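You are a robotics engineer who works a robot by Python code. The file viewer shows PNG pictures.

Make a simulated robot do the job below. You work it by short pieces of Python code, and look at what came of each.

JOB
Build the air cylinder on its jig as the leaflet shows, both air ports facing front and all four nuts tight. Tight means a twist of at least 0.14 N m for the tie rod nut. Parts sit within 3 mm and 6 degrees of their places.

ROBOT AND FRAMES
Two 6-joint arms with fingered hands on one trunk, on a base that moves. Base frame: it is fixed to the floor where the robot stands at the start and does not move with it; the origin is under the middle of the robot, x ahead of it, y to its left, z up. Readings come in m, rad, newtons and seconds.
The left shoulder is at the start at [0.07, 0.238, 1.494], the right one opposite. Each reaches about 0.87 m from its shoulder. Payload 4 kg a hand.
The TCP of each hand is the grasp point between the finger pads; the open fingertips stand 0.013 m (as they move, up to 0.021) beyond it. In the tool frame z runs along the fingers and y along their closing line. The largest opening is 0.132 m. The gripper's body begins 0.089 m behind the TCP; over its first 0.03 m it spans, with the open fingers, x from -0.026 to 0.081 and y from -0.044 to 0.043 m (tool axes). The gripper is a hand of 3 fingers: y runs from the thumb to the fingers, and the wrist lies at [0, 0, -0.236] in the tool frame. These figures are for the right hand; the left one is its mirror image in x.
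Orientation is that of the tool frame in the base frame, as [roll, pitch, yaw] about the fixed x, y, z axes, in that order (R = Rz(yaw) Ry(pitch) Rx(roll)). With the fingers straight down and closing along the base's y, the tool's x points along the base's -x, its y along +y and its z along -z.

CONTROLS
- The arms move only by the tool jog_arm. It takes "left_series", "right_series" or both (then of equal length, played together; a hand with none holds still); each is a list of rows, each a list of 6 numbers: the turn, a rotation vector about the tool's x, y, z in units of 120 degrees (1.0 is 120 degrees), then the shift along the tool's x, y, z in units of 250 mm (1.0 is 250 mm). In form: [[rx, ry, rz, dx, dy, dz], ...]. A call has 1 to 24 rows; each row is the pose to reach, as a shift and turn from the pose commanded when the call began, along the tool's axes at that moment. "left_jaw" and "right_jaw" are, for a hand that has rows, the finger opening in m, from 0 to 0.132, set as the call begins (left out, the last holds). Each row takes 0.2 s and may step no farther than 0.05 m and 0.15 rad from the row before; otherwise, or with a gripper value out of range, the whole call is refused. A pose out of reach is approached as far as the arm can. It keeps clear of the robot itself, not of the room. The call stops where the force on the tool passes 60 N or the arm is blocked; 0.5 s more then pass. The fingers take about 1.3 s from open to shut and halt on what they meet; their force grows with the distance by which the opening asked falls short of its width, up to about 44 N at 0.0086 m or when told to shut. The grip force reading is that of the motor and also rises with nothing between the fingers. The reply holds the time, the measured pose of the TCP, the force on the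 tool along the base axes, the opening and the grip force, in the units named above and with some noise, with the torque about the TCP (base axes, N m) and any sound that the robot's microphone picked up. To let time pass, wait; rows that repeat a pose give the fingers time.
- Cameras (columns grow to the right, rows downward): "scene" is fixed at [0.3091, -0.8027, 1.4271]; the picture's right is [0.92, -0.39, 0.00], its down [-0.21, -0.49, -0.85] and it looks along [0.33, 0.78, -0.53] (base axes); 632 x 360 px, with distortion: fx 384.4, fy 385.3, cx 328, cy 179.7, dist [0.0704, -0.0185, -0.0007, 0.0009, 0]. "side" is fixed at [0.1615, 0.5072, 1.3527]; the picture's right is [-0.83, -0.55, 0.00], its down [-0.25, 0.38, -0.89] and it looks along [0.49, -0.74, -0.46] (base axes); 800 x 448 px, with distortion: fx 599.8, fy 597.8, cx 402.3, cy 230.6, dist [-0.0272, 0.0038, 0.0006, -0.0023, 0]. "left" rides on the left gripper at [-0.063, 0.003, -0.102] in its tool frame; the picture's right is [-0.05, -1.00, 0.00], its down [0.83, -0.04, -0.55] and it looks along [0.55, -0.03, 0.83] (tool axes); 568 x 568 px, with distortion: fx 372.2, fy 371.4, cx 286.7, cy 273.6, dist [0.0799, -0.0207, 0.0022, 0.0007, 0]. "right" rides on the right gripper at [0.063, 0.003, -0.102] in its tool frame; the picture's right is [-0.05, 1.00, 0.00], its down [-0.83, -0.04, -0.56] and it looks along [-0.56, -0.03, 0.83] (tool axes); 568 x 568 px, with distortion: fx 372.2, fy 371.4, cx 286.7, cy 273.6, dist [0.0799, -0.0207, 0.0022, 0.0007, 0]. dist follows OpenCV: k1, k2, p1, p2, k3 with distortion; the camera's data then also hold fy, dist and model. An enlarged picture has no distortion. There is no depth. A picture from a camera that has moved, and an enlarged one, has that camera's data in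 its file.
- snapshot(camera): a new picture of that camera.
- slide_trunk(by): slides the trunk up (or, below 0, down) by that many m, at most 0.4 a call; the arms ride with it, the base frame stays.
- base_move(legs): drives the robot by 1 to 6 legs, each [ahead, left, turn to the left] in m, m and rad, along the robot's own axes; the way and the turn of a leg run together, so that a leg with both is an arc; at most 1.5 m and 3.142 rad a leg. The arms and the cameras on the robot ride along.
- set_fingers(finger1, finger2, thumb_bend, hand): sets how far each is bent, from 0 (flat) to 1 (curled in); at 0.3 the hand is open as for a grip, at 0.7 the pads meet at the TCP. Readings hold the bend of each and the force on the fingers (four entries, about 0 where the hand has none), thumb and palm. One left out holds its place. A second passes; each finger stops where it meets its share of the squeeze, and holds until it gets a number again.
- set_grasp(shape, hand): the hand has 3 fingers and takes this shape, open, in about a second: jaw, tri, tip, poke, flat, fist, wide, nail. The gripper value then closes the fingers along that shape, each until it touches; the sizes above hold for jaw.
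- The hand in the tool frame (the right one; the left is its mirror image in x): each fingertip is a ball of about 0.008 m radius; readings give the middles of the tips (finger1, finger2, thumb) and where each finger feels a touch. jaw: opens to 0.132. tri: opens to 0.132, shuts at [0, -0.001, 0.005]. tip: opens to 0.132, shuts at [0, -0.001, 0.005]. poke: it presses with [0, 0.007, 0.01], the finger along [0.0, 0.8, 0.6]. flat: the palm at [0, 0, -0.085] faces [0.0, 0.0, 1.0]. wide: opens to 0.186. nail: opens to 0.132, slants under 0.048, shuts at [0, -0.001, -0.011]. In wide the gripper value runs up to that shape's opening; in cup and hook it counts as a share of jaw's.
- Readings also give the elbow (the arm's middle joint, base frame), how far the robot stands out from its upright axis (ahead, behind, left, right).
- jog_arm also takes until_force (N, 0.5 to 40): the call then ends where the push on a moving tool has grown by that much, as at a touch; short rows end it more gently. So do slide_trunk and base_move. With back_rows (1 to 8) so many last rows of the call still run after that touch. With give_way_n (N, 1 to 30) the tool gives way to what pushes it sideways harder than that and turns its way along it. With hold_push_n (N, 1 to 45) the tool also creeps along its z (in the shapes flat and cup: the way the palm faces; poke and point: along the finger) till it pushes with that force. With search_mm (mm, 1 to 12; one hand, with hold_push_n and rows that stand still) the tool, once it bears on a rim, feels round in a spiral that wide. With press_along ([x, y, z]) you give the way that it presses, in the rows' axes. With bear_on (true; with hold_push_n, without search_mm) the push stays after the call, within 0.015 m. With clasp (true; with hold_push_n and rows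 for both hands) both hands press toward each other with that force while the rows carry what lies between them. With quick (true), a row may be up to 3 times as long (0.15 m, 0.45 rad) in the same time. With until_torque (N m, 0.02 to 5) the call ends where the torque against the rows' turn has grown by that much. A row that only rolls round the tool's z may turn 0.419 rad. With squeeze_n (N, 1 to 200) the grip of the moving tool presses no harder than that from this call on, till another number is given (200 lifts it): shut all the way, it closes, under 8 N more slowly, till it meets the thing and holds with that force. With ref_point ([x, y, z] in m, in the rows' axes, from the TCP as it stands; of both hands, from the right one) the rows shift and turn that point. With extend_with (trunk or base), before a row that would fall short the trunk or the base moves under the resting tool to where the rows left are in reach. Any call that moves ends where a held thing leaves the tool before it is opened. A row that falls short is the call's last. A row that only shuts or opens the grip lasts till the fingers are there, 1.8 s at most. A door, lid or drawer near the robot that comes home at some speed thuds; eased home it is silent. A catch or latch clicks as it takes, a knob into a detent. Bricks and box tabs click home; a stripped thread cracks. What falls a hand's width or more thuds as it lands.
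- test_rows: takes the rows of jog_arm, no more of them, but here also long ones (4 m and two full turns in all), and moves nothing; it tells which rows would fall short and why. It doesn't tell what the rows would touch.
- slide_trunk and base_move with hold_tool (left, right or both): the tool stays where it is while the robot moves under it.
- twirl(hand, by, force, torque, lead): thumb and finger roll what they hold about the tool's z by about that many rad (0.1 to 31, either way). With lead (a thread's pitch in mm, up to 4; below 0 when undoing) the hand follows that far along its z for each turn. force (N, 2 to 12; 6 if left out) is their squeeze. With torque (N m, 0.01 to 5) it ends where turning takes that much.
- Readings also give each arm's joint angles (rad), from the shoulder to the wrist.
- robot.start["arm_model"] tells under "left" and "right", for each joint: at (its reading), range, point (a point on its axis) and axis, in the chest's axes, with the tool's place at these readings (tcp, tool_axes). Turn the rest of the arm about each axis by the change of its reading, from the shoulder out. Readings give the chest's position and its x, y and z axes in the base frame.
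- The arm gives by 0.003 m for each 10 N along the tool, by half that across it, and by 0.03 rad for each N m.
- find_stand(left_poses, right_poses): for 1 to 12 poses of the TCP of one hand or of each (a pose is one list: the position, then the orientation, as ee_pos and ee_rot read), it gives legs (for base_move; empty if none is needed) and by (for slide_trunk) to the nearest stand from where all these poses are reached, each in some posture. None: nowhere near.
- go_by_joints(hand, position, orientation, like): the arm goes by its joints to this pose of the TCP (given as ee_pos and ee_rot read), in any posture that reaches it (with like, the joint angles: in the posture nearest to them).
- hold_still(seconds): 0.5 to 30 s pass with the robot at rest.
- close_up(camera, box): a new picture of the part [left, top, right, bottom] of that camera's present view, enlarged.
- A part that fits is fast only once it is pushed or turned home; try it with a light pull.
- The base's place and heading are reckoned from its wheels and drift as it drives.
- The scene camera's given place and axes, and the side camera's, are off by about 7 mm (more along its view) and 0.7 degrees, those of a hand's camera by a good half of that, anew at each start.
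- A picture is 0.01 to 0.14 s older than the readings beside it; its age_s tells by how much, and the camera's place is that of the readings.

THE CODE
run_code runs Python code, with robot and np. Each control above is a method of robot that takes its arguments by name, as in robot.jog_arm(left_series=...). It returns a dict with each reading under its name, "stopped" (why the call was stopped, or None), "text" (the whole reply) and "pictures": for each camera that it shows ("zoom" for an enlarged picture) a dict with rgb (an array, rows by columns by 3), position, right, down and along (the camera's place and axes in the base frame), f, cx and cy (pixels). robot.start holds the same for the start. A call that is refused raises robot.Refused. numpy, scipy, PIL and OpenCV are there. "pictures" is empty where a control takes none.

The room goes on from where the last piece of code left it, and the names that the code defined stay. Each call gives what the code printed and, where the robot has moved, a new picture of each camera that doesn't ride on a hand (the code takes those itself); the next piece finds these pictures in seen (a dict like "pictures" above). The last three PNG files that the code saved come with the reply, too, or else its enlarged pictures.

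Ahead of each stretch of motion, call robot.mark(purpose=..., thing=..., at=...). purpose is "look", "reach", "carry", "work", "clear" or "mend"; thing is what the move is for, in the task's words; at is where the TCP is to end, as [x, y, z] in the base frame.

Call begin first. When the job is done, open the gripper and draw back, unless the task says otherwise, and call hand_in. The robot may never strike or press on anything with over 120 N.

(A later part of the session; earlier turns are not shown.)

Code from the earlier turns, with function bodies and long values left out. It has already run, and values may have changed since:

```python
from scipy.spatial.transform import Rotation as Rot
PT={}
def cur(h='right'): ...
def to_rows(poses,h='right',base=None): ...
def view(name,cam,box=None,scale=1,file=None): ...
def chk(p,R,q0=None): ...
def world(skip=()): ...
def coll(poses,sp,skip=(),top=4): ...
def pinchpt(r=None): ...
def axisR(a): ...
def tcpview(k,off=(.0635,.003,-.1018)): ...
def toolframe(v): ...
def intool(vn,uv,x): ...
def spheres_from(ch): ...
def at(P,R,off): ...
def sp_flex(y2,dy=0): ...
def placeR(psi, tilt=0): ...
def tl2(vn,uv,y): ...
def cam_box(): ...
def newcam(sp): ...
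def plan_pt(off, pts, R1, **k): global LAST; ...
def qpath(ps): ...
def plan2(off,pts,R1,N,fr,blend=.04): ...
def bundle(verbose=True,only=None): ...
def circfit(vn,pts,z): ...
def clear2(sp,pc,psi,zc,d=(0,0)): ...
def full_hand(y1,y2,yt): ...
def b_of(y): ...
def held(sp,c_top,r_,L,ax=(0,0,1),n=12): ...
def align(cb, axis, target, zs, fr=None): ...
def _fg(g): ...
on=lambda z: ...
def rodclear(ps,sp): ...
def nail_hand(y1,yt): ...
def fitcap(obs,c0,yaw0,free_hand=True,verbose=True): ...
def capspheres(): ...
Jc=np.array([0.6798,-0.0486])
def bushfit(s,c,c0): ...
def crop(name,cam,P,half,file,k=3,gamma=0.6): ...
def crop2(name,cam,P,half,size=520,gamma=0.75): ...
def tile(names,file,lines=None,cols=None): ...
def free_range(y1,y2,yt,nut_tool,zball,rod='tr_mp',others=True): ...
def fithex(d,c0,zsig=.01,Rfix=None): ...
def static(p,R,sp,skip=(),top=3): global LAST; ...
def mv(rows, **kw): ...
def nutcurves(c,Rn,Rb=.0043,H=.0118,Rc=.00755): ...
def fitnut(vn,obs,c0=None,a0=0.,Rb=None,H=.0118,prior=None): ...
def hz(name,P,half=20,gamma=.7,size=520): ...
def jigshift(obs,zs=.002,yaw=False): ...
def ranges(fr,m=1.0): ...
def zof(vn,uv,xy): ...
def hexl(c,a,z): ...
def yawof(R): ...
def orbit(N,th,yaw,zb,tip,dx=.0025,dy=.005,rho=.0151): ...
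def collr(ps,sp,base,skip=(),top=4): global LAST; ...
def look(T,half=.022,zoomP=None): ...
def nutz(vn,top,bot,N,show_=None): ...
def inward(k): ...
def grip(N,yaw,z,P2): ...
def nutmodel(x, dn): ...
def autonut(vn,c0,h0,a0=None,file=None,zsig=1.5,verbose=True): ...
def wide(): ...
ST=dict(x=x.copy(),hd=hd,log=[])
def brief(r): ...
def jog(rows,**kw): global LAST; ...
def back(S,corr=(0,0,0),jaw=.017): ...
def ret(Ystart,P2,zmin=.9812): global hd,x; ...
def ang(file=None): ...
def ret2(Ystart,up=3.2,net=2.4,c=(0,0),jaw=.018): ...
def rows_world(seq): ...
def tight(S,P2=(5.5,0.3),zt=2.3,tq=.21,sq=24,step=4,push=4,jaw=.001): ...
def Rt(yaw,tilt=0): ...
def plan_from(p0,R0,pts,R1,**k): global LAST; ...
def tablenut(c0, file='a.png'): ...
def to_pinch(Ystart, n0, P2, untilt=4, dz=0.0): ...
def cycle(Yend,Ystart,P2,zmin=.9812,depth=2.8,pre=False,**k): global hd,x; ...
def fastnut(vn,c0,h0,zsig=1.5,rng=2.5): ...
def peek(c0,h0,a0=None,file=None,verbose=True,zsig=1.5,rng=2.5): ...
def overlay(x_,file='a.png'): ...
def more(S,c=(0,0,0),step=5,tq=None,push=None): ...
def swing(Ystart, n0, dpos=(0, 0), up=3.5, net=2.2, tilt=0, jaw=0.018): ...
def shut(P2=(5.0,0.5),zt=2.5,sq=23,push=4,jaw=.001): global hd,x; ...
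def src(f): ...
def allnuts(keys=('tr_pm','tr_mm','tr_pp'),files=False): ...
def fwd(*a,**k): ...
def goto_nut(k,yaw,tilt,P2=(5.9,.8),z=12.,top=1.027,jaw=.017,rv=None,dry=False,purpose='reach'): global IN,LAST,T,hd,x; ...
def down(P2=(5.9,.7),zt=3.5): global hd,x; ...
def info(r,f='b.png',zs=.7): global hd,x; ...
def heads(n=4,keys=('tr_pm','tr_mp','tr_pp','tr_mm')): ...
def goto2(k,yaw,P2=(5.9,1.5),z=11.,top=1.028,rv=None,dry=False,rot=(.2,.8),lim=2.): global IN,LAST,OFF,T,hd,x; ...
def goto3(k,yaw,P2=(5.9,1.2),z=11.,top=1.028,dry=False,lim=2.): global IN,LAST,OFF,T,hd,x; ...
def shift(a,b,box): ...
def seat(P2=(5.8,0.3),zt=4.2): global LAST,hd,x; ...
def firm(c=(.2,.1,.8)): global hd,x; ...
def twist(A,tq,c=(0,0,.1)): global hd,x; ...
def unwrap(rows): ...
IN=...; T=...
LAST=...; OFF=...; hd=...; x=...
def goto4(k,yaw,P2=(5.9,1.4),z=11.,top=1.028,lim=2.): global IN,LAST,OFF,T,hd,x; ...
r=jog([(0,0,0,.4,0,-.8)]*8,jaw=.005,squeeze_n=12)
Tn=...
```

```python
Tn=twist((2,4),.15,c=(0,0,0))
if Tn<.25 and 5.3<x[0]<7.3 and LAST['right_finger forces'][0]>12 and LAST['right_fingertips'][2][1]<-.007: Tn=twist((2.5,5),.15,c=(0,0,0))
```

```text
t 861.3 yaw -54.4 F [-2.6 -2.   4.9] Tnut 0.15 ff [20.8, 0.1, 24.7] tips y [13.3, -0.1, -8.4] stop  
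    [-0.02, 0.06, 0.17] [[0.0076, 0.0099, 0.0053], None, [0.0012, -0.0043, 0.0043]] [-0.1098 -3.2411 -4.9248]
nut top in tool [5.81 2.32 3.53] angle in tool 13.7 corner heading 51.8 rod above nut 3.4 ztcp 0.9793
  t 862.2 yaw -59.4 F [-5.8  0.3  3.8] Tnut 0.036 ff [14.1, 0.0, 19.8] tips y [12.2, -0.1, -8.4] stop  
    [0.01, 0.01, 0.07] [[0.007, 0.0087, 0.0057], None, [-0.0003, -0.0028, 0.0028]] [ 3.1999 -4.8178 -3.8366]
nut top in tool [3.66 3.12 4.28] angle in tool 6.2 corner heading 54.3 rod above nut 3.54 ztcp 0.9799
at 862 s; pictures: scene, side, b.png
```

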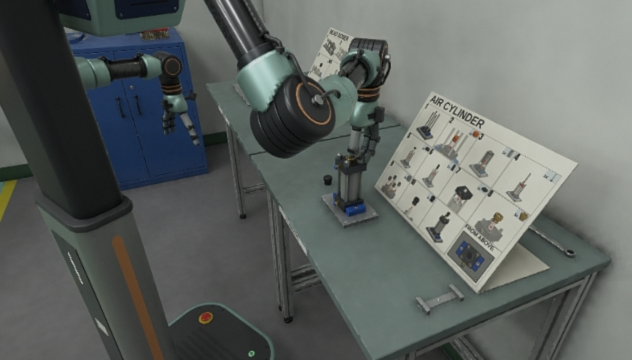

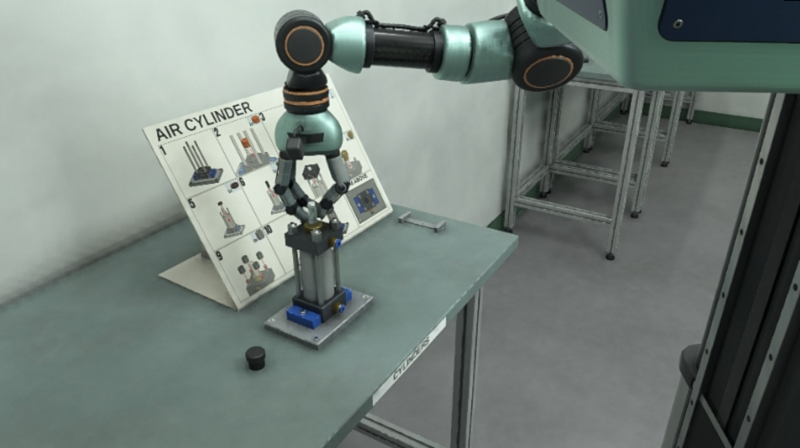

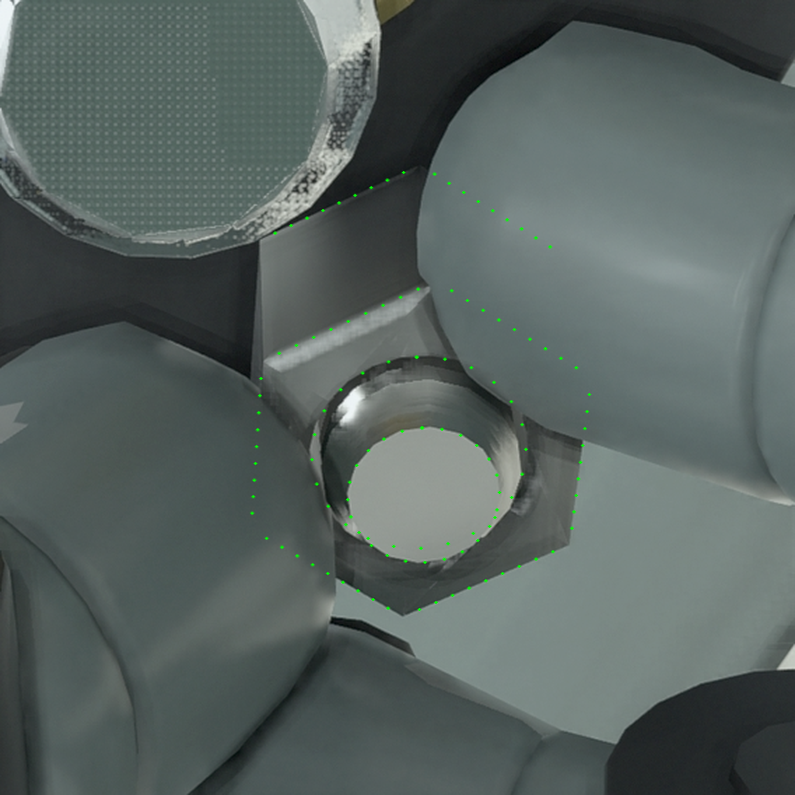

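```python
print(LAST['text'][:2500])
p,R=cur()
print(p, np.degrees(yawof(R)))
view('h1','right',None,1.2)
crop2('s1','side',PT['knob']-[0,0,.01],.03,size=680); 
tile(['h1','s1'],'a.png')
view('s0','side'); view('c0','scene'); tile(['s0','c0'],'b.png')
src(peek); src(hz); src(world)
```

```text
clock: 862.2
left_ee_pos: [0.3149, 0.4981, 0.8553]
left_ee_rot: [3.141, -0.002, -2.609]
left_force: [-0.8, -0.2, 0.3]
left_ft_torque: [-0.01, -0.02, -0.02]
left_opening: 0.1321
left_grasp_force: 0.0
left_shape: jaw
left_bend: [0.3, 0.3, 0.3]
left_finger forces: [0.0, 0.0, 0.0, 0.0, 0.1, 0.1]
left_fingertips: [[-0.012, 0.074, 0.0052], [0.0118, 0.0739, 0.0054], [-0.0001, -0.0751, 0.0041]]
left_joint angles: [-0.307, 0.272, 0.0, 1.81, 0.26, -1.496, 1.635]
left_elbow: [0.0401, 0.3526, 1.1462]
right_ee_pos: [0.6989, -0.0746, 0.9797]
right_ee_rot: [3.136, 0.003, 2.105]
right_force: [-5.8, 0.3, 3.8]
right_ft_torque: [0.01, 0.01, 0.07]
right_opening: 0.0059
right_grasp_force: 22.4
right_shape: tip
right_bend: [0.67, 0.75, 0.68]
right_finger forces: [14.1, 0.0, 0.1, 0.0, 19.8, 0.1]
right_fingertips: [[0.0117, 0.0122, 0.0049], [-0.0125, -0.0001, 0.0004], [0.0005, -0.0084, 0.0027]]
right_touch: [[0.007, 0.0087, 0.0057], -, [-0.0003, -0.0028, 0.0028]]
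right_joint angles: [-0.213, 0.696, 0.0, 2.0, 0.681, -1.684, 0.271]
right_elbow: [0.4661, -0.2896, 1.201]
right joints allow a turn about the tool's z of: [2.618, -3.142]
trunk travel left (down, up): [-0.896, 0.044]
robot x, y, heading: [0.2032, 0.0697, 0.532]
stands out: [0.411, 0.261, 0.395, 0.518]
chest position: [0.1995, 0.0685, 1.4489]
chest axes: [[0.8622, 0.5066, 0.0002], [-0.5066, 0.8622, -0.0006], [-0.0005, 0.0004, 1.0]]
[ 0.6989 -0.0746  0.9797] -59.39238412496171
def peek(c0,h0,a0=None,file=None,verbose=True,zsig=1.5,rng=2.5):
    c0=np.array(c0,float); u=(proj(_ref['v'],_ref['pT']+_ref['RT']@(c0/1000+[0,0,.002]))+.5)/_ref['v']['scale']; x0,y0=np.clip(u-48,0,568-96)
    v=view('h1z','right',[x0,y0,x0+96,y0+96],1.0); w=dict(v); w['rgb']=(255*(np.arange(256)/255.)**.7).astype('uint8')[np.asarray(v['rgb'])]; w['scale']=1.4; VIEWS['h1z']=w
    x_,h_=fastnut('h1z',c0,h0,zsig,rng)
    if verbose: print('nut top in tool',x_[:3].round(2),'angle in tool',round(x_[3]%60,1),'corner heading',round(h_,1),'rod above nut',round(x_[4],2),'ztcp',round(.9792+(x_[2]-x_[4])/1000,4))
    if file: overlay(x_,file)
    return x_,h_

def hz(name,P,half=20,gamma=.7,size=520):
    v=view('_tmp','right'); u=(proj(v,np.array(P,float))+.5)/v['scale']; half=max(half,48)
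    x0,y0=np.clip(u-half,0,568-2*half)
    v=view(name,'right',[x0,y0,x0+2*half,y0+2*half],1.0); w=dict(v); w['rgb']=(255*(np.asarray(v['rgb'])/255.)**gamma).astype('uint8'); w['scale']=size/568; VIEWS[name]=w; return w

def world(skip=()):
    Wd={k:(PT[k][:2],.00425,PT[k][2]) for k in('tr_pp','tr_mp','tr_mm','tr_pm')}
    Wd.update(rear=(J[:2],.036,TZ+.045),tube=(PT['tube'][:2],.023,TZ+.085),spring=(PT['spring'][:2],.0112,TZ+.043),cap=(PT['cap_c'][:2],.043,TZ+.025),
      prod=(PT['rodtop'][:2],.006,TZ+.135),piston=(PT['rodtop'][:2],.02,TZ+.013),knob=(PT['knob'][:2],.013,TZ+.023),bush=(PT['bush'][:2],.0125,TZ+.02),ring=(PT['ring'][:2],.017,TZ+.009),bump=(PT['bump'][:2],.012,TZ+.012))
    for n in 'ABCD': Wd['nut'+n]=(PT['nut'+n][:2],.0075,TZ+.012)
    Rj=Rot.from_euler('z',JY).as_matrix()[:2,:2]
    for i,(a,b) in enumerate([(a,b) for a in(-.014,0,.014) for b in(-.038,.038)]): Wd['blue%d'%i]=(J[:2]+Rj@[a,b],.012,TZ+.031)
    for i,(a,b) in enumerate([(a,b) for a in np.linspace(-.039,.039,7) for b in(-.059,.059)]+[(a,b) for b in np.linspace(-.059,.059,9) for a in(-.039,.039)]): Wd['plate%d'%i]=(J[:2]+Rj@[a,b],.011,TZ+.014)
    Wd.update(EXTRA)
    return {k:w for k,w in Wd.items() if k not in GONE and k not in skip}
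at 862 s; pictures: a.png, b.png
```

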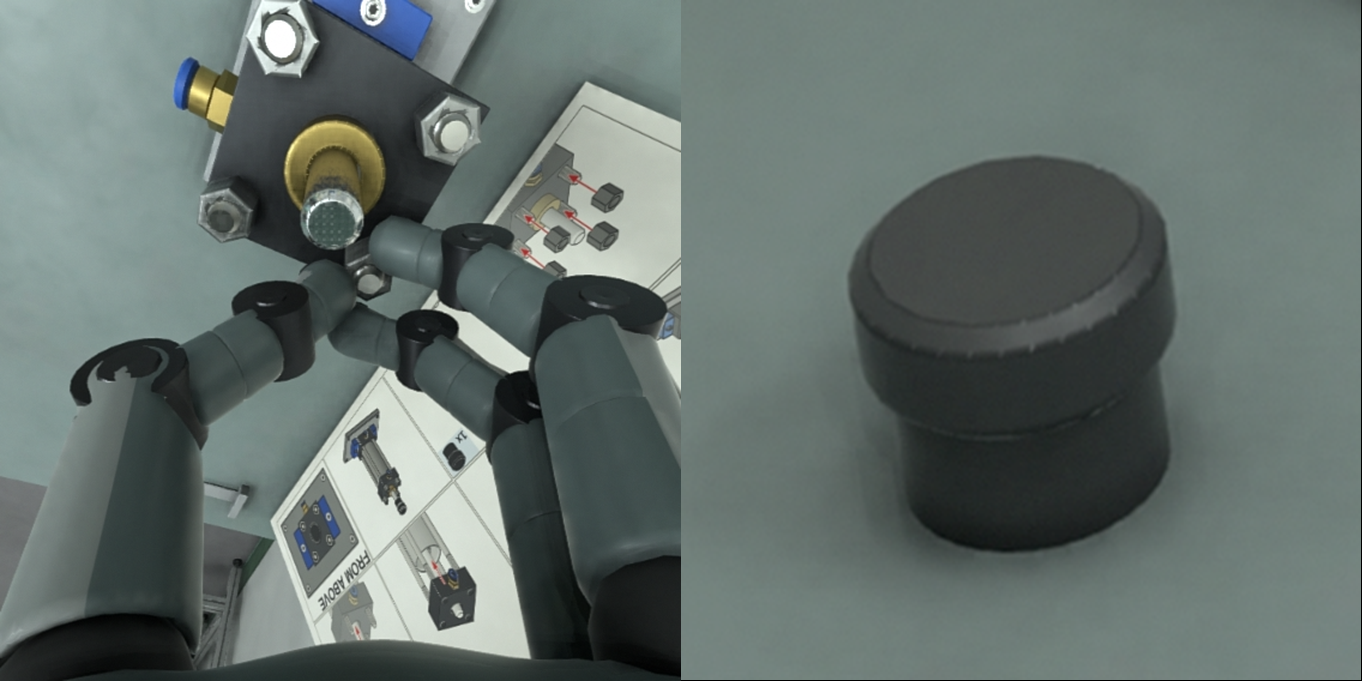

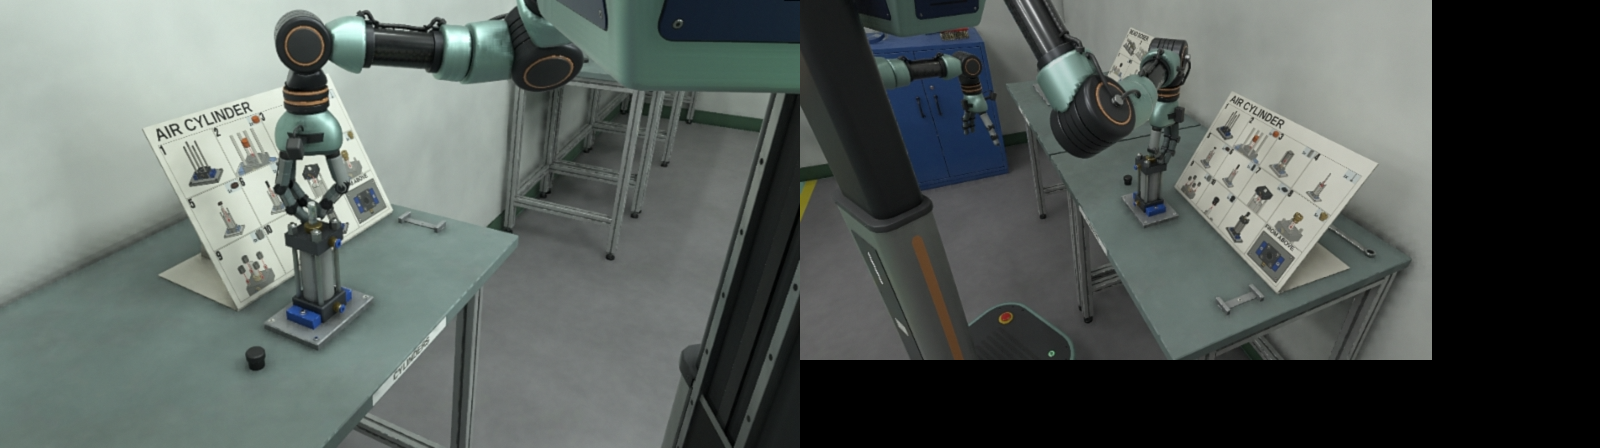

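```python
view('l1','right',[260,330,410,480],1.3)
view('l2','right',[227,130,327,230],1.3)
tile(['l1','l2'],'a.png')
view('l3','scene',[395,185,475,255],1.2)
view('l4','side',[225,225,305,305],1.2)
tile(['l3','l4'],'b.png')
```

```text
at 862 s; pictures: a.png, b.png
```

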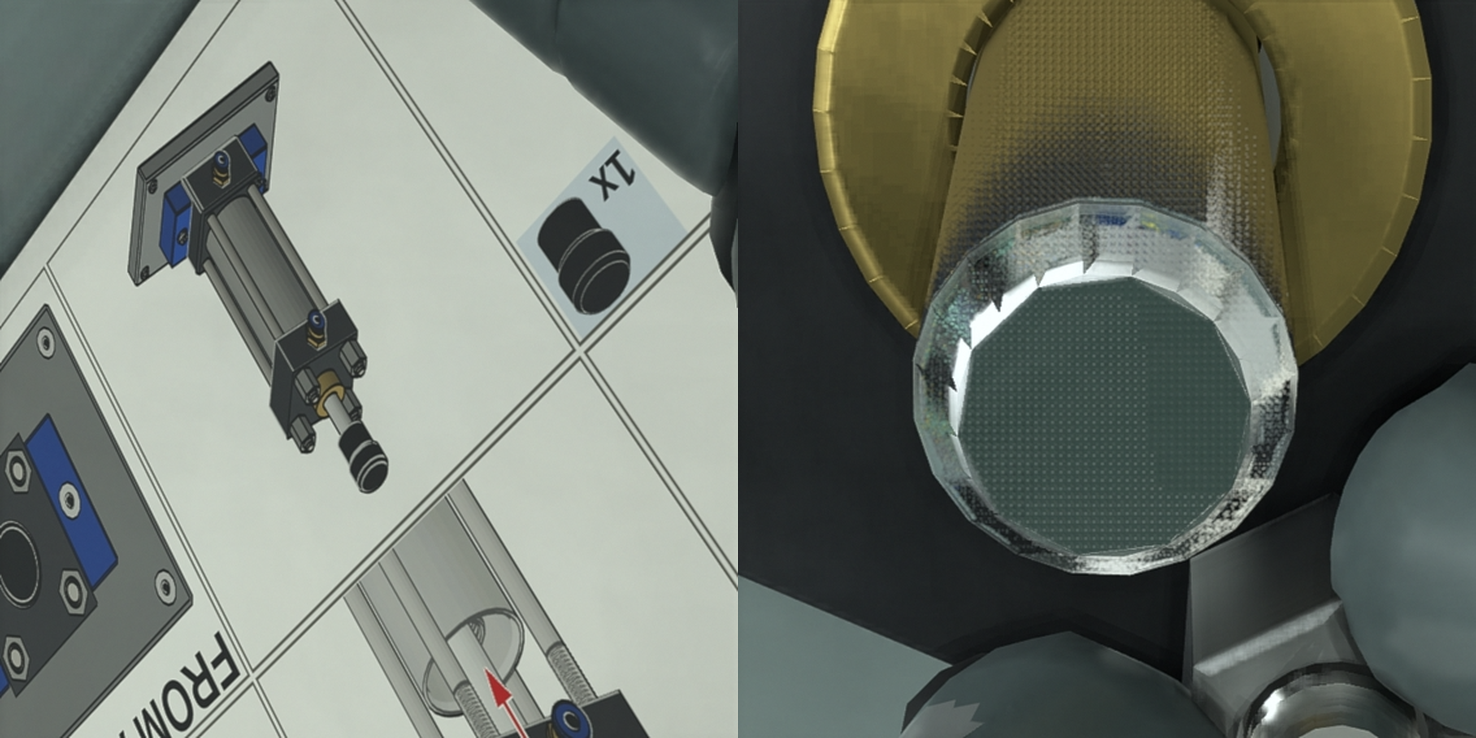

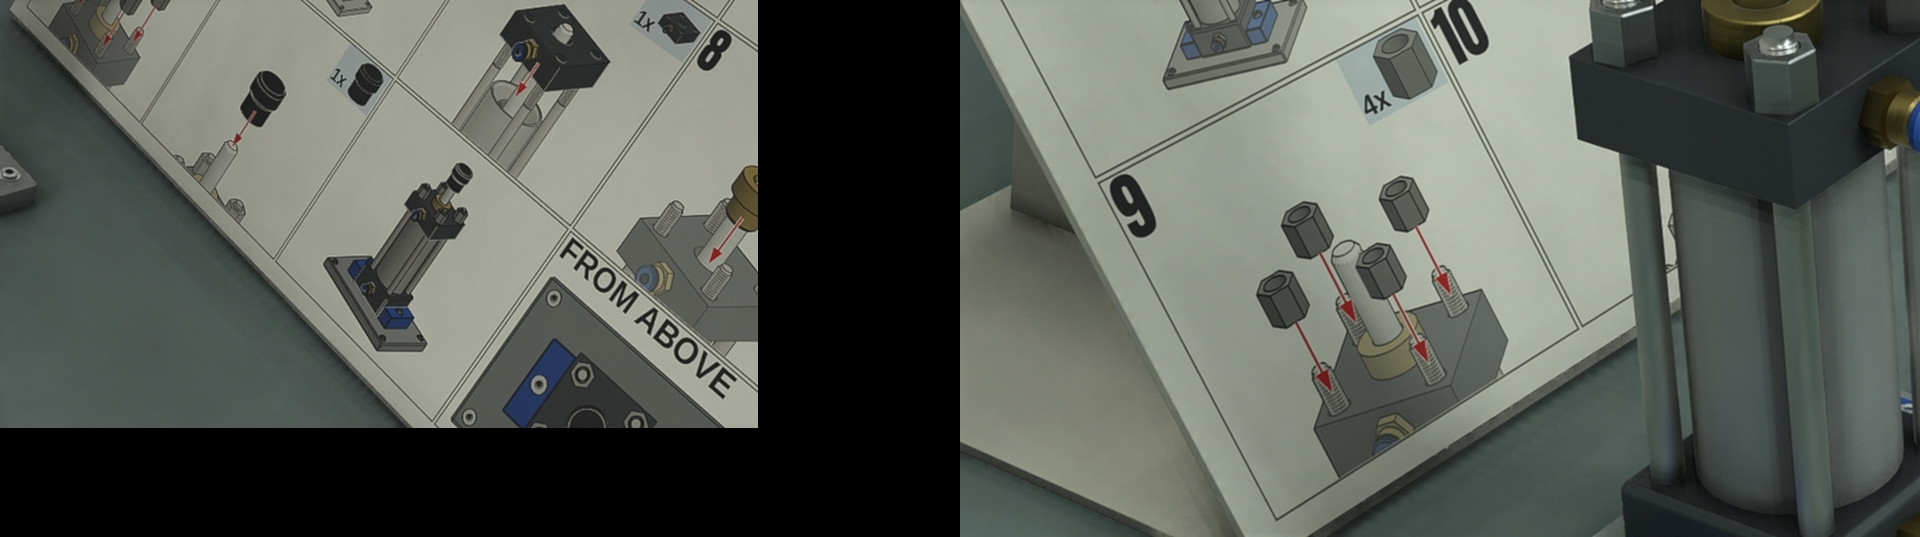

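```python
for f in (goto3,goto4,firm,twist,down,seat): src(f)
print(ST)
p,R=cur()
robot.mark(purpose="clear",thing="tie rod nut",at=[float(a) for a in p+R@np.array([0,.002,-.010])])
r=jog(rows_world([(0,0,(0,.7,-.3)),(0,0,(0,1.2,-.8)),(0,0,(0,1.6,-2)),(0,0,(0,2,-6)),(0,0,(0,2,-10))]),jaw=.017,squeeze_n=14,ref_point=ST['ref'])
brief(r); print(r['right_fingertips'],r['right_ee_pos'])
p,R=cur(); c0=R.T@(T-[0,0,.0033]-p)*1000; print(c0)
x,hd=peek(c0+[0,-1.3,0],3.3,file='b.png',zsig=1.5,rng=3); OFF=x[:3]-c0; print('OFF',OFF)
print(allnuts(('tr_pm','tr_mm','tr_pp')))
view('h1','right',None,1.2); tile(['h1'],'a.png')
```

```text
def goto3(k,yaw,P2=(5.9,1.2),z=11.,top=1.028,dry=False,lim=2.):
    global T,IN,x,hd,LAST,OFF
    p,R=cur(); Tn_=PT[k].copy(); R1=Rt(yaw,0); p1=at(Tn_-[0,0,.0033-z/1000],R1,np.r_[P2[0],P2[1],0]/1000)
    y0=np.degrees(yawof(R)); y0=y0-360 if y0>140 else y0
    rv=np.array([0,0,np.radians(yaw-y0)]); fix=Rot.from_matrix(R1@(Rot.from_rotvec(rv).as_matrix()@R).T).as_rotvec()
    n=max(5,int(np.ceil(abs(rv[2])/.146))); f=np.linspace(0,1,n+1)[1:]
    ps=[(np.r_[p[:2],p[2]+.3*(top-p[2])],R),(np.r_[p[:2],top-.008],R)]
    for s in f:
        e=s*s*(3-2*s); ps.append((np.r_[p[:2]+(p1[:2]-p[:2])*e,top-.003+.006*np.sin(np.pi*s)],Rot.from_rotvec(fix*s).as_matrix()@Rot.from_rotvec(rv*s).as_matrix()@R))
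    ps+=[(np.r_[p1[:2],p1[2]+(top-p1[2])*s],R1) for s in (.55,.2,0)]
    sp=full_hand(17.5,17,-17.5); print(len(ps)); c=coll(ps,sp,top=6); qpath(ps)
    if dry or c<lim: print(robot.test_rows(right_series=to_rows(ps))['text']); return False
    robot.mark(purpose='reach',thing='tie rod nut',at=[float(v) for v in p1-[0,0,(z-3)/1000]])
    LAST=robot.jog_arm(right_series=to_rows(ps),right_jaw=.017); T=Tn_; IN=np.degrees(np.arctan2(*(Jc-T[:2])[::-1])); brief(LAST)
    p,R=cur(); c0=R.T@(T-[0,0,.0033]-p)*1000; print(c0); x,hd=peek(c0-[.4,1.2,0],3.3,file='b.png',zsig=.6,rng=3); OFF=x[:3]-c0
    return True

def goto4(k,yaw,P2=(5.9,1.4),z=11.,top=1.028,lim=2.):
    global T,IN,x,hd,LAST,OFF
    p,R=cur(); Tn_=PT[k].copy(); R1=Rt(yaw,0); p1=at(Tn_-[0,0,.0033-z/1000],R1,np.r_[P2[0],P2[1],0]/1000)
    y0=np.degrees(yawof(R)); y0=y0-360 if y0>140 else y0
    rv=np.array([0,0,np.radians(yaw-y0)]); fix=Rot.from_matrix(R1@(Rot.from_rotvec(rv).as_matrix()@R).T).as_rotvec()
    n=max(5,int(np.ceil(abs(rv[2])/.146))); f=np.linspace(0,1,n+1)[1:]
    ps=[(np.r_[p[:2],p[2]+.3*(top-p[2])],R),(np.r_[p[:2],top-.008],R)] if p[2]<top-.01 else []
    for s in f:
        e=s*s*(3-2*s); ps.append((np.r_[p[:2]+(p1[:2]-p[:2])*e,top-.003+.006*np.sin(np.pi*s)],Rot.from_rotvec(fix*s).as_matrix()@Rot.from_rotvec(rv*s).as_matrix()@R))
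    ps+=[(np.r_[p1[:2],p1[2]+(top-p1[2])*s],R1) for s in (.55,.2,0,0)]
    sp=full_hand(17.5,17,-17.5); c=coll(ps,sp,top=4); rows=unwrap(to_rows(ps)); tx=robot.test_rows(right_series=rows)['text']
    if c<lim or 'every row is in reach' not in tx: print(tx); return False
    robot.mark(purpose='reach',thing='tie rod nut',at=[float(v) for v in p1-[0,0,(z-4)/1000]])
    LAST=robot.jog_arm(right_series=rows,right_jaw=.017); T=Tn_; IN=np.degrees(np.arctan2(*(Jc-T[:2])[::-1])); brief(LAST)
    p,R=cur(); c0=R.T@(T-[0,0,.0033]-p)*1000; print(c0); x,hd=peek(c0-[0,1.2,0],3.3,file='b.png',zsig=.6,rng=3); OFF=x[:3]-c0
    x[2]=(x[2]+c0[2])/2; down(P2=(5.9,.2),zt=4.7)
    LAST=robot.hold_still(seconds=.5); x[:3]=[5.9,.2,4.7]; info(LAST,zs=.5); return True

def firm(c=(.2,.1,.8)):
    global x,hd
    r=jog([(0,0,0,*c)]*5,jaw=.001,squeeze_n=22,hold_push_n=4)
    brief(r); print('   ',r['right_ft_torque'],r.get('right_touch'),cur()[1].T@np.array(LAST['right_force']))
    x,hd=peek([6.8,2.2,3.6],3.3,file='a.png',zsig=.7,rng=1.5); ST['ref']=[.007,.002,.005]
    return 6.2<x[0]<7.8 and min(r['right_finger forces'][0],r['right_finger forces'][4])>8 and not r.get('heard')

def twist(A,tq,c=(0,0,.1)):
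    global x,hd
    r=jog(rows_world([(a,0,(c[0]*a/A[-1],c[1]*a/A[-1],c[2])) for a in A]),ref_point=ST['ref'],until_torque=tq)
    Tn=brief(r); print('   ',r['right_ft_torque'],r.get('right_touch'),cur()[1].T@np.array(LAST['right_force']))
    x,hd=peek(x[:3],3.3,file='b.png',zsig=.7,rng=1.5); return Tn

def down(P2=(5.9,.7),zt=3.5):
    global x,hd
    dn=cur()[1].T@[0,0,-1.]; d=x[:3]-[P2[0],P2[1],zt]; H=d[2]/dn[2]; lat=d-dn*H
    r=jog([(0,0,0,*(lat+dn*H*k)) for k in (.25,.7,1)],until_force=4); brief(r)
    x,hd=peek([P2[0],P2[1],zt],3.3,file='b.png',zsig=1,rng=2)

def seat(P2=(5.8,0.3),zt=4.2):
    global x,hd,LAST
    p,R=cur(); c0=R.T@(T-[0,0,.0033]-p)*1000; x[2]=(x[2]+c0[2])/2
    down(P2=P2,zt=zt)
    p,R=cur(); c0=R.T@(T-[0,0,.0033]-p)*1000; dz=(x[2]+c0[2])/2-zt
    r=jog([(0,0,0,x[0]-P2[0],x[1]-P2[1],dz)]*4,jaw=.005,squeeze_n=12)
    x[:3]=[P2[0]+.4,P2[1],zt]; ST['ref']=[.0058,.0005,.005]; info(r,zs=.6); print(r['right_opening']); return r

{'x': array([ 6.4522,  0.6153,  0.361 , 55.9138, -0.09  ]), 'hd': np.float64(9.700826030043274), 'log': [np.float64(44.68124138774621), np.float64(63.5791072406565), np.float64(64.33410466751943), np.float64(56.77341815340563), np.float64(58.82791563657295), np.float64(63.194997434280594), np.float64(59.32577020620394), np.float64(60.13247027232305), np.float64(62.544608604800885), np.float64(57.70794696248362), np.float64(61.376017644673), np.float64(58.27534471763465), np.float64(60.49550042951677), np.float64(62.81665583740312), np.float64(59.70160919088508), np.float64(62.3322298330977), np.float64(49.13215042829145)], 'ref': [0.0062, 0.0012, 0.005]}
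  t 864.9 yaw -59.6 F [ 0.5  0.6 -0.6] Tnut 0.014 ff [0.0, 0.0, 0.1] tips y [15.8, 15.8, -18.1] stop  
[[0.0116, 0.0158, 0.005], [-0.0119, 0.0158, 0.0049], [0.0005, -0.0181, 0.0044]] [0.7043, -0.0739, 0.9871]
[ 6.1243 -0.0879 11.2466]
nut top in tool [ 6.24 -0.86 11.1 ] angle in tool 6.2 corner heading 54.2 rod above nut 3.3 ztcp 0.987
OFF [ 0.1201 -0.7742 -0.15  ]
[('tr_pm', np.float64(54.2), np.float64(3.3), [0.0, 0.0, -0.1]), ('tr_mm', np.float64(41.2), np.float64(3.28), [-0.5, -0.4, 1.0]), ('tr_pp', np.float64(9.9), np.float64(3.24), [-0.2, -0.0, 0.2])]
at 865 s; pictures: scene, side, b.png, a.png
```

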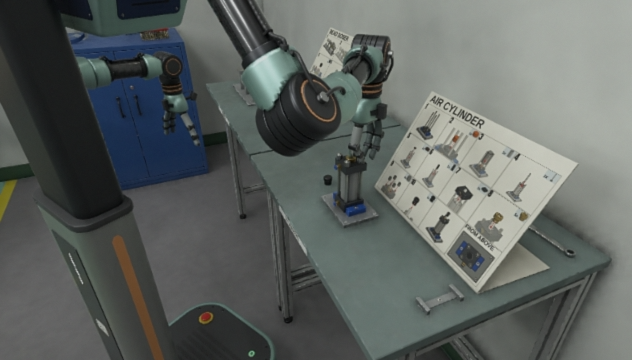

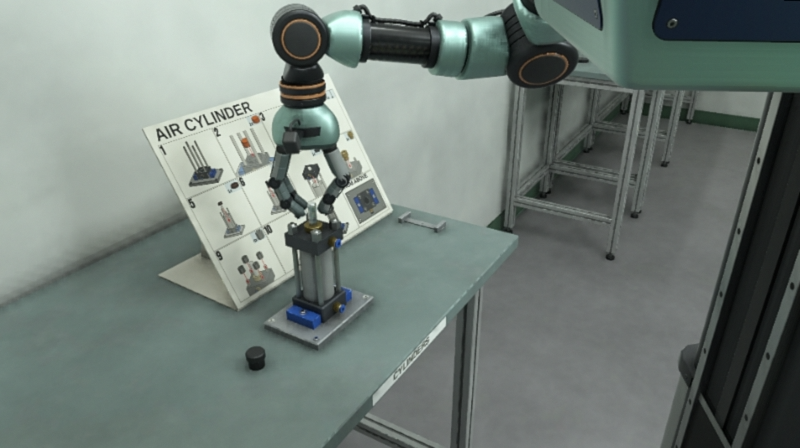

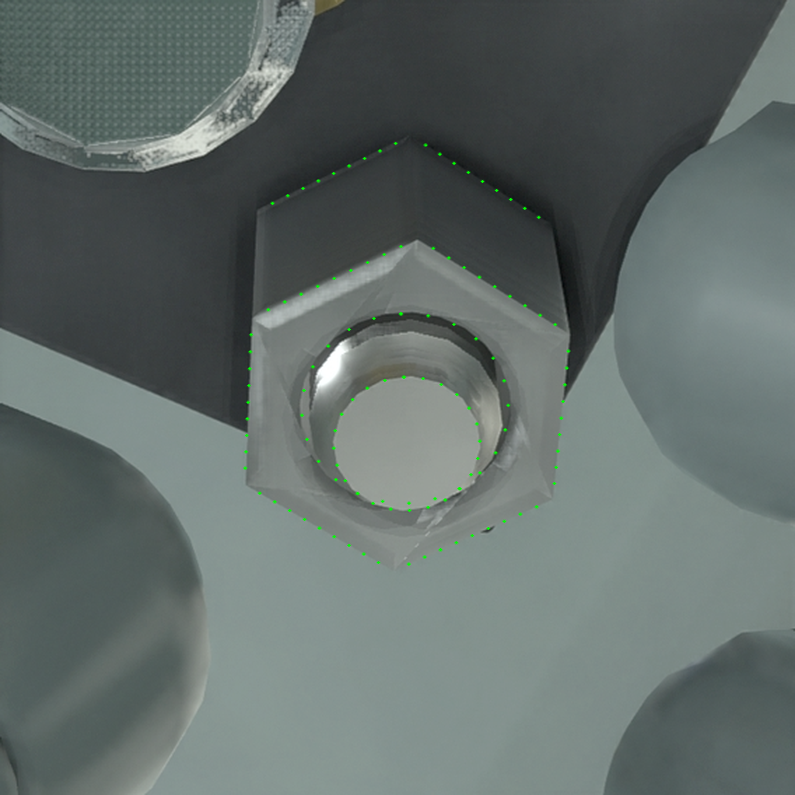

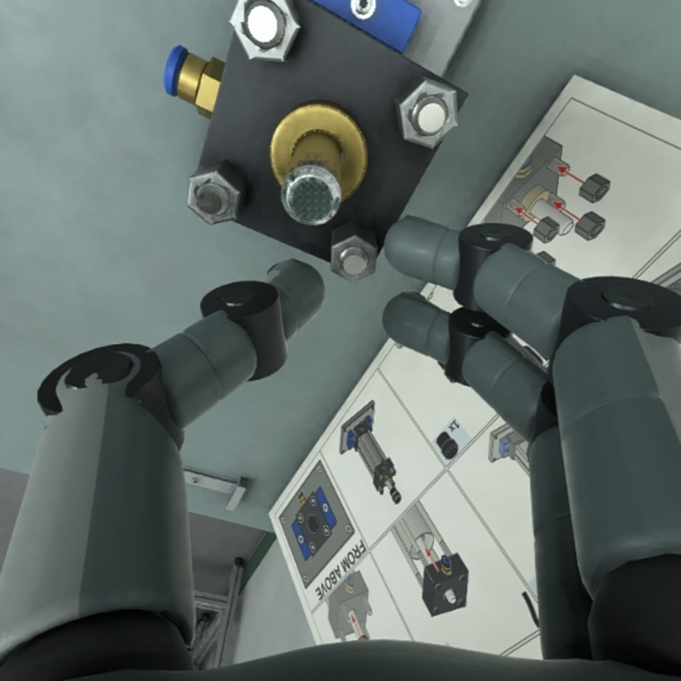

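```python
for k,h_,ys in (('tr_mm',41.2,(-45.8,-105.8,-165.8)),('tr_pp',9.9,(-17.1,42.9,102.9))):
    for yaw in ys:
        for dy,op in ((0,(17.5,17,-17.5)),(0,(14,8,-12)),(-20,(14,8,-12))):
            R1=Rt(yaw+dy,0); p1=at(PT[k]-[0,0,.0033],R1,np.r_[6.2,.5,4.4]/1000)
            print(k,yaw,dy,op,end=' '); static(p1,R1,full_hand(*op),skip=(k,'nut_'+k[3:]),top=3)
```

```text
tr_mm -45.8 0 (17.5, 17, -17.5) clearance [('prodJ', (-9.9, 'f1', 0)), ('bushJ', (-5.8, 'f1', 0)), ('nut_pm', (-1.8, 'f2', 0))]
tr_mm -45.8 0 (14, 8, -12) clearance [('prodJ', (-10.8, 'f1', 0)), ('bushJ', (-3.7, 'f1', 0)), ('tr_pm', (2.2, 'f2', 0))]
tr_mm -45.8 -20 (14, 8, -12) clearance [('prodJ', (-9.1, 'f1', 0)), ('bushJ', (-4.8, 'f1', 0)), ('capJ', (3.1, 'f1', 0))]
tr_mm -105.8 0 (17.5, 17, -17.5) clearance [('bushJ', (0.7, 'f1', 0)), ('tr_pm', (0.8, 'f1', 0)), ('nut_pm', (1.7, 'f1', 0))]
tr_mm -105.8 0 (14, 8, -12) clearance [('bushJ', (0.4, 'f1', 0)), ('tr_pm', (2.4, 'f1', 0)), ('capJ', (3.1, 'f1', 0))]
tr_mm -105.8 -20 (14, 8, -12) clearance [('capJ', (3.1, 'f1', 0)), ('bushJ', (5.3, 'f1', 0)), ('nut_pm', (7.5, 'f1', 0))]
tr_mm -165.8 0 (17.5, 17, -17.5) clearance [('capJ', (5.1, 'f1', 0)), ('bushJ', (17.9, 'f1', 0)), ('prodJ', (18.4, 'th', 0))]
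tr_mm -165.8 0 (14, 8, -12) clearance [('capJ', (3.6, 'f1', 0)), ('bushJ', (14.9, 'f1', 0)), ('prodJ', (15.6, 'th', 0))]
tr_mm -165.8 -20 (14, 8, -12) clearance [('capJ', (4.5, 'f1', 0)), ('prodJ', (11.1, 'th', 0)), ('port', (15.5, 'f2', 0))]
tr_pp -17.1 0 (17.5, 17, -17.5) clearance [('capJ', (6.4, 'f1', 0)), ('prodJ', (15.2, 'th', 0)), ('bushJ', (22.8, 'f1', 0))]
tr_pp -17.1 0 (14, 8, -12) clearance [('capJ', (4.4, 'f1', 0)), ('prodJ', (8.7, 'th', 0)), ('bushJ', (17.9, 'th', 0))]
tr_pp -17.1 -20 (14, 8, -12) clearance [('capJ', (4.2, 'f1', 0)), ('prodJ', (4.5, 'th', 0)), ('bushJ', (16.6, 'th', 0))]
tr_pp 42.9 0 (17.5, 17, -17.5) clearance [('capJ', (3.0, 'f1', 0)), ('bushJ', (9.3, 'f1', 0)), ('nut_mp', (10.6, 'f1', 0))]
tr_pp 42.9 0 (14, 8, -12) clearance [('capJ', (3.0, 'f1', 0)), ('bushJ', (7.2, 'f1', 0)), ('nut_mp', (11.2, 'f1', 0))]
tr_pp 42.9 -20 (14, 8, -12) clearance [('capJ', (3.2, 'f1', 0)), ('bushJ', (11.9, 'f1', 0)), ('nut_mp', (17.2, 'f1', 0))]
tr_pp 102.9 0 (17.5, 17, -17.5) clearance [('bushJ', (-6.0, 'f1', 0)), ('prodJ', (-3.3, 'f1', 0)), ('capJ', (3.0, 'f1', 0))]
tr_pp 102.9 0 (14, 8, -12) clearance [('bushJ', (-5.3, 'f1', 0)), ('prodJ', (-3.5, 'f1', 0)), ('capJ', (3.0, 'f1', 0))]
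tr_pp 102.9 -20 (14, 8, -12) clearance [('bushJ', (-2.5, 'f1', 0)), ('tr_mp', (2.0, 'f1', 0)), ('nut_mp', (2.8, 'f1', 0))]
at 865 s; pictures: none, as the robot has not moved
```

```python
ok=goto4('tr_pp',43.0); print(ok)
```

```text
clearance [('nut_pp', (3.3, 'f1', 18)), ('tr_pp', (4.8, 'th', 18)), ('nut_pm', (6.9, 'f1', 0)), ('tr_pm', (7.8, 'f1', 0))]
  t 868.9 yaw 42.8 F [-0.2  0.  -0.5] Tnut -0.019 ff [0.0, 0.0, 0.1] tips y [15.8, 15.8, -18.1] stop  
[ 5.6119  0.8208 11.047 ]
nut top in tool [ 5.85 -0.33 11.35] angle in tool 32.8 corner heading 10.0 rod above nut 3.18 ztcp 0.9874
  t 869.8 yaw 42.8 F [0.1 0.5 0.5] Tnut 0.002 ff [0.1, 0.0, 0.0] tips y [15.8, 15.8, -18.1] stop  
nut top in tool [6.05 0.31 6.2 ] angle in tool 32.9 corner heading 9.9 rod above nut 3.2 ztcp 0.9822
  t 870.3 yaw 42.8 F [-1.2  0.7  0.2] Tnut 0.008 ff [0.0, 0.1, 0.0] tips y [15.8, 15.8, -18.1] stop  
   touch None T [0.0, -0.03, 0.0] gf 0.1 tips z [5.0, 4.9, 4.4]
nut top in tool [6.01 0.51 5.52] angle in tool 32.9 corner heading 9.9 rod above nut 3.14 ztcp 0.9816
   by readings [6.2 2.4 6. ]
True
at 870 s; pictures: scene, side, b.png
```

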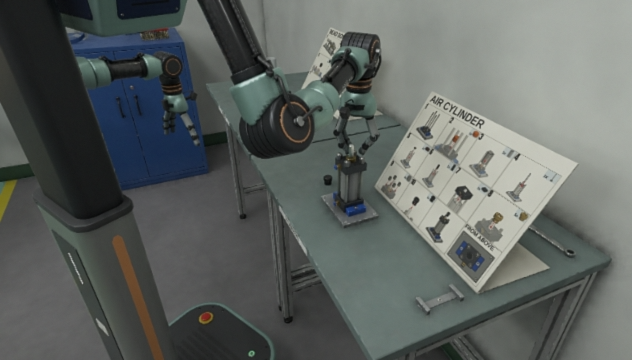

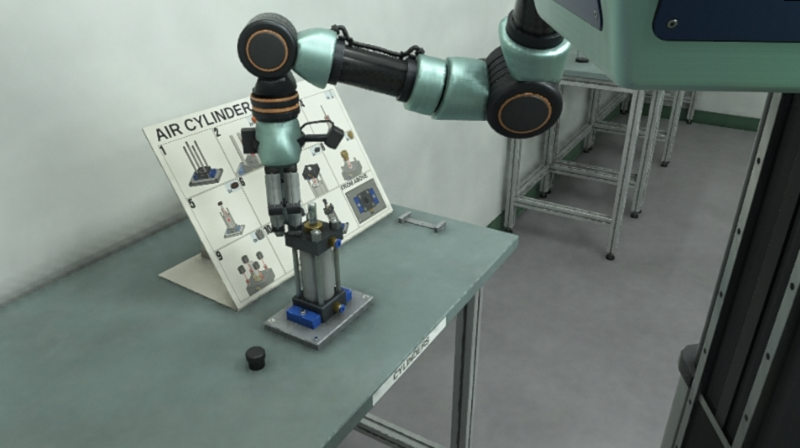

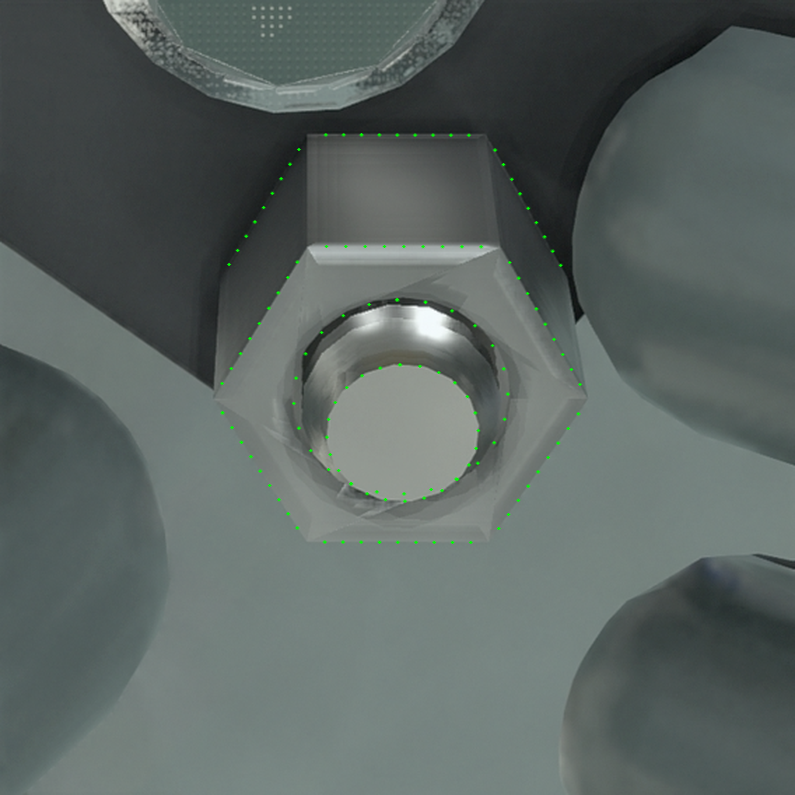

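```python
robot.mark(purpose='work',thing='tie rod nut',at=[float(a) for a in cur()[0]-[0,0,.001]])
r=jog([(0,0,0,x[0]-6.1,x[1]-.3,1.0)]*8,jaw=.005,squeeze_n=12)
ST['ref']=[.006,.0005,.005]; x[:3]=[6.3,.4,4.7]; info(r,zs=.6); print(r['right_opening'], cur()[1].T@np.array(LAST['right_force']))
```

```text
t 872.3 yaw 42.8 F [-1.3  0.1  0.5] Tnut 0.035 ff [3.8, 0.1, 2.6] tips y [13.0, 8.6, -11.0] stop  
   touch [[0.0094, 0.0079, 0.0046], None, [0.0031, -0.0044, 0.0028]] T [-0.02, -0.01, 0.03] gf 5.3 tips z [4.3, 3.9, 3.0]
nut top in tool [6.91 0.52 4.47] angle in tool 32.6 corner heading 10.2 rod above nut 3.52 ztcp 0.9802
   by readings [6.1 2.9 3.3]
0.0085 [ 0.8878  0.9559 -0.498 ]
at 872 s; pictures: scene, side, b.png
```

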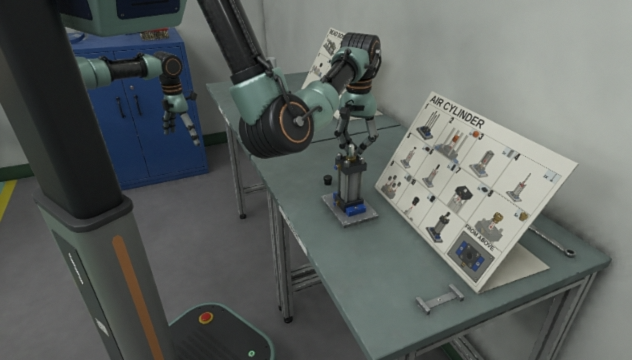

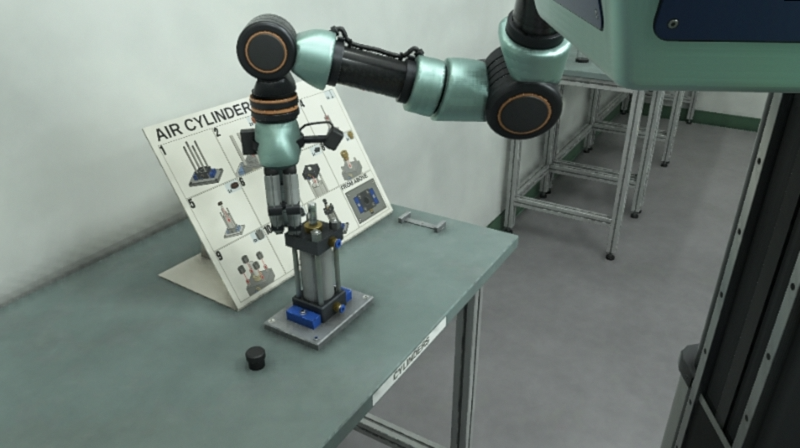

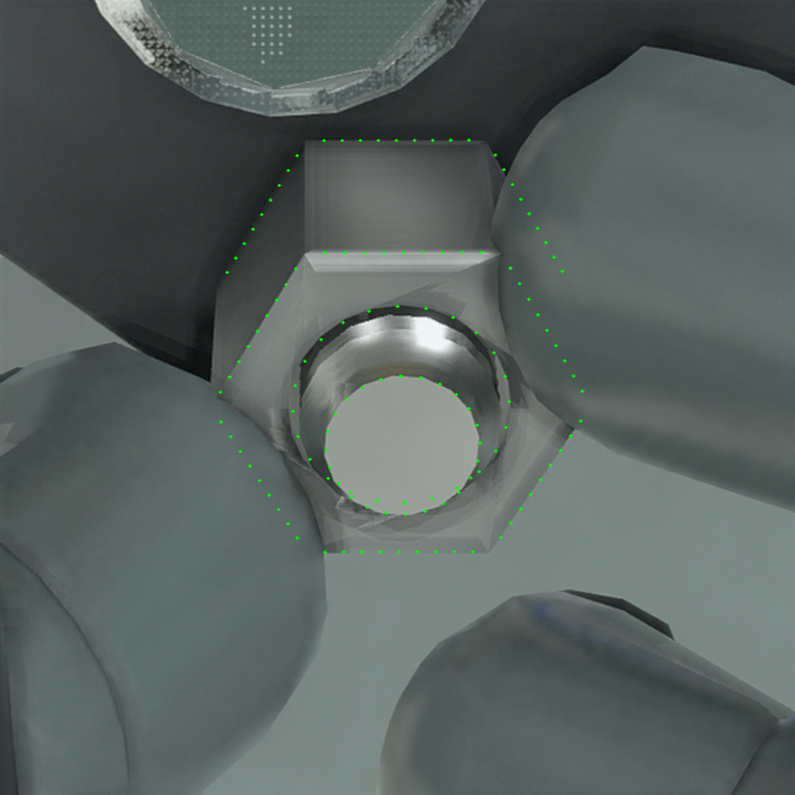

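```python
ok=firm((min(x[0]-6.1,.6),x[1]-.4,.2)); print(ok)
```

```text
t 874.1 yaw 42.8 F [2.2 0.4 5.8] Tnut -0.016 ff [11.9, 0.1, 17.6] tips y [10.2, -1.6, -3.8] stop  
    [-0.01, 0.07, -0.01] [[0.0079, 0.0076, 0.0104], None, [0.0039, -0.0034, 0.0059]] [-1.8853 -1.2174 -5.7969]
nut top in tool [7.34 1.05 3.68] angle in tool 36.2 corner heading 6.6 rod above nut 3.56 ztcp 0.9793
True
at 874 s; pictures: scene, side, a.png
```

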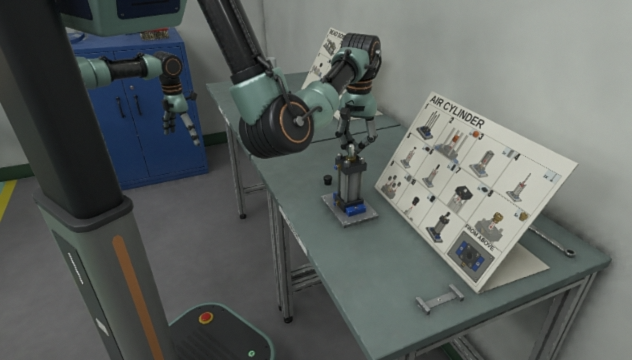

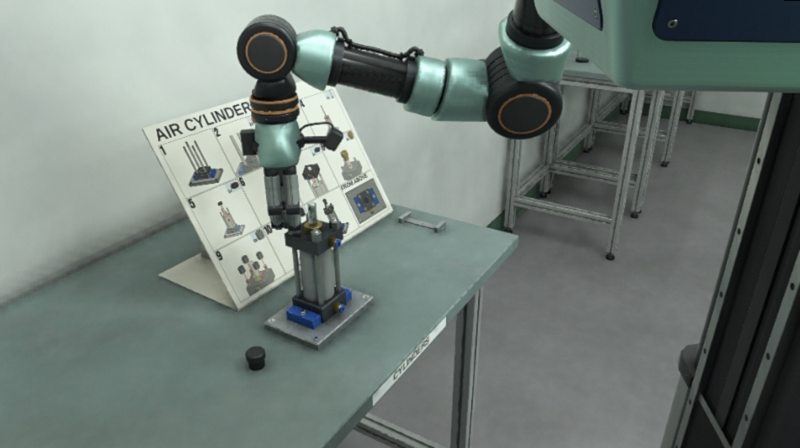

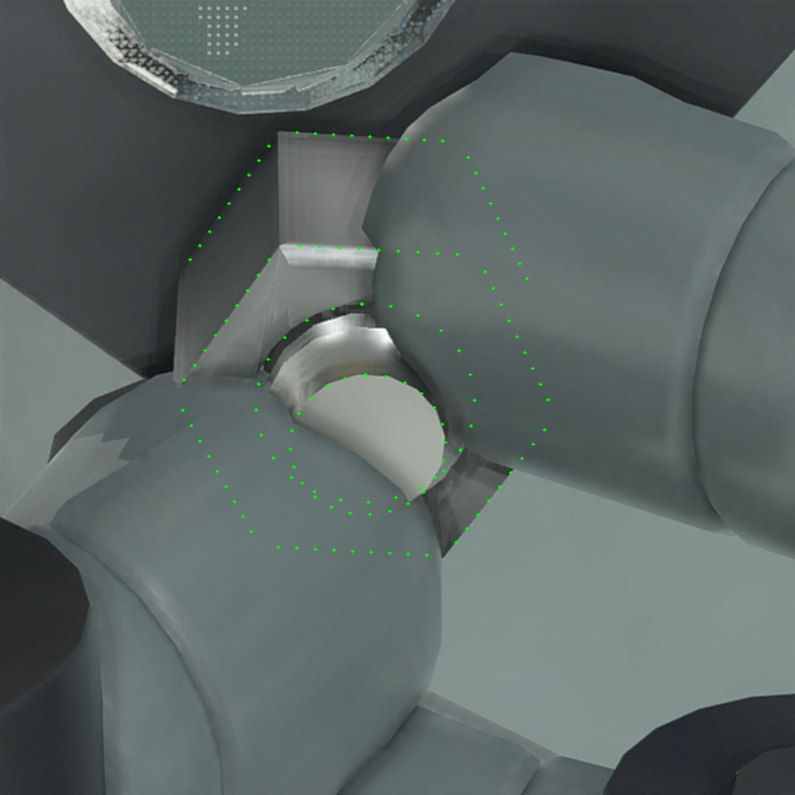

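```python
Tn=twist((4,8,12),.3); print(Tn)
```

```text
t 875.4 yaw 30.9 F [ 4.4 -3.1  9.1] Tnut 0.08 ff [19.3, 0.0, 32.7] tips y [9.9, -8.0, -1.8] stop  
    [-0.09, -0.01, 0.11] [[0.0104, 0.0087, 0.0108], None, [0.0019, -0.002, 0.0061]] [-2.2185 -5.0162 -9.0386]
nut top in tool [7.46 2.61 4.35] angle in tool 27.6 corner heading 3.2 rod above nut 3.56 ztcp 0.98
0.07990603131848391
at 875 s; pictures: scene, side, b.png
```

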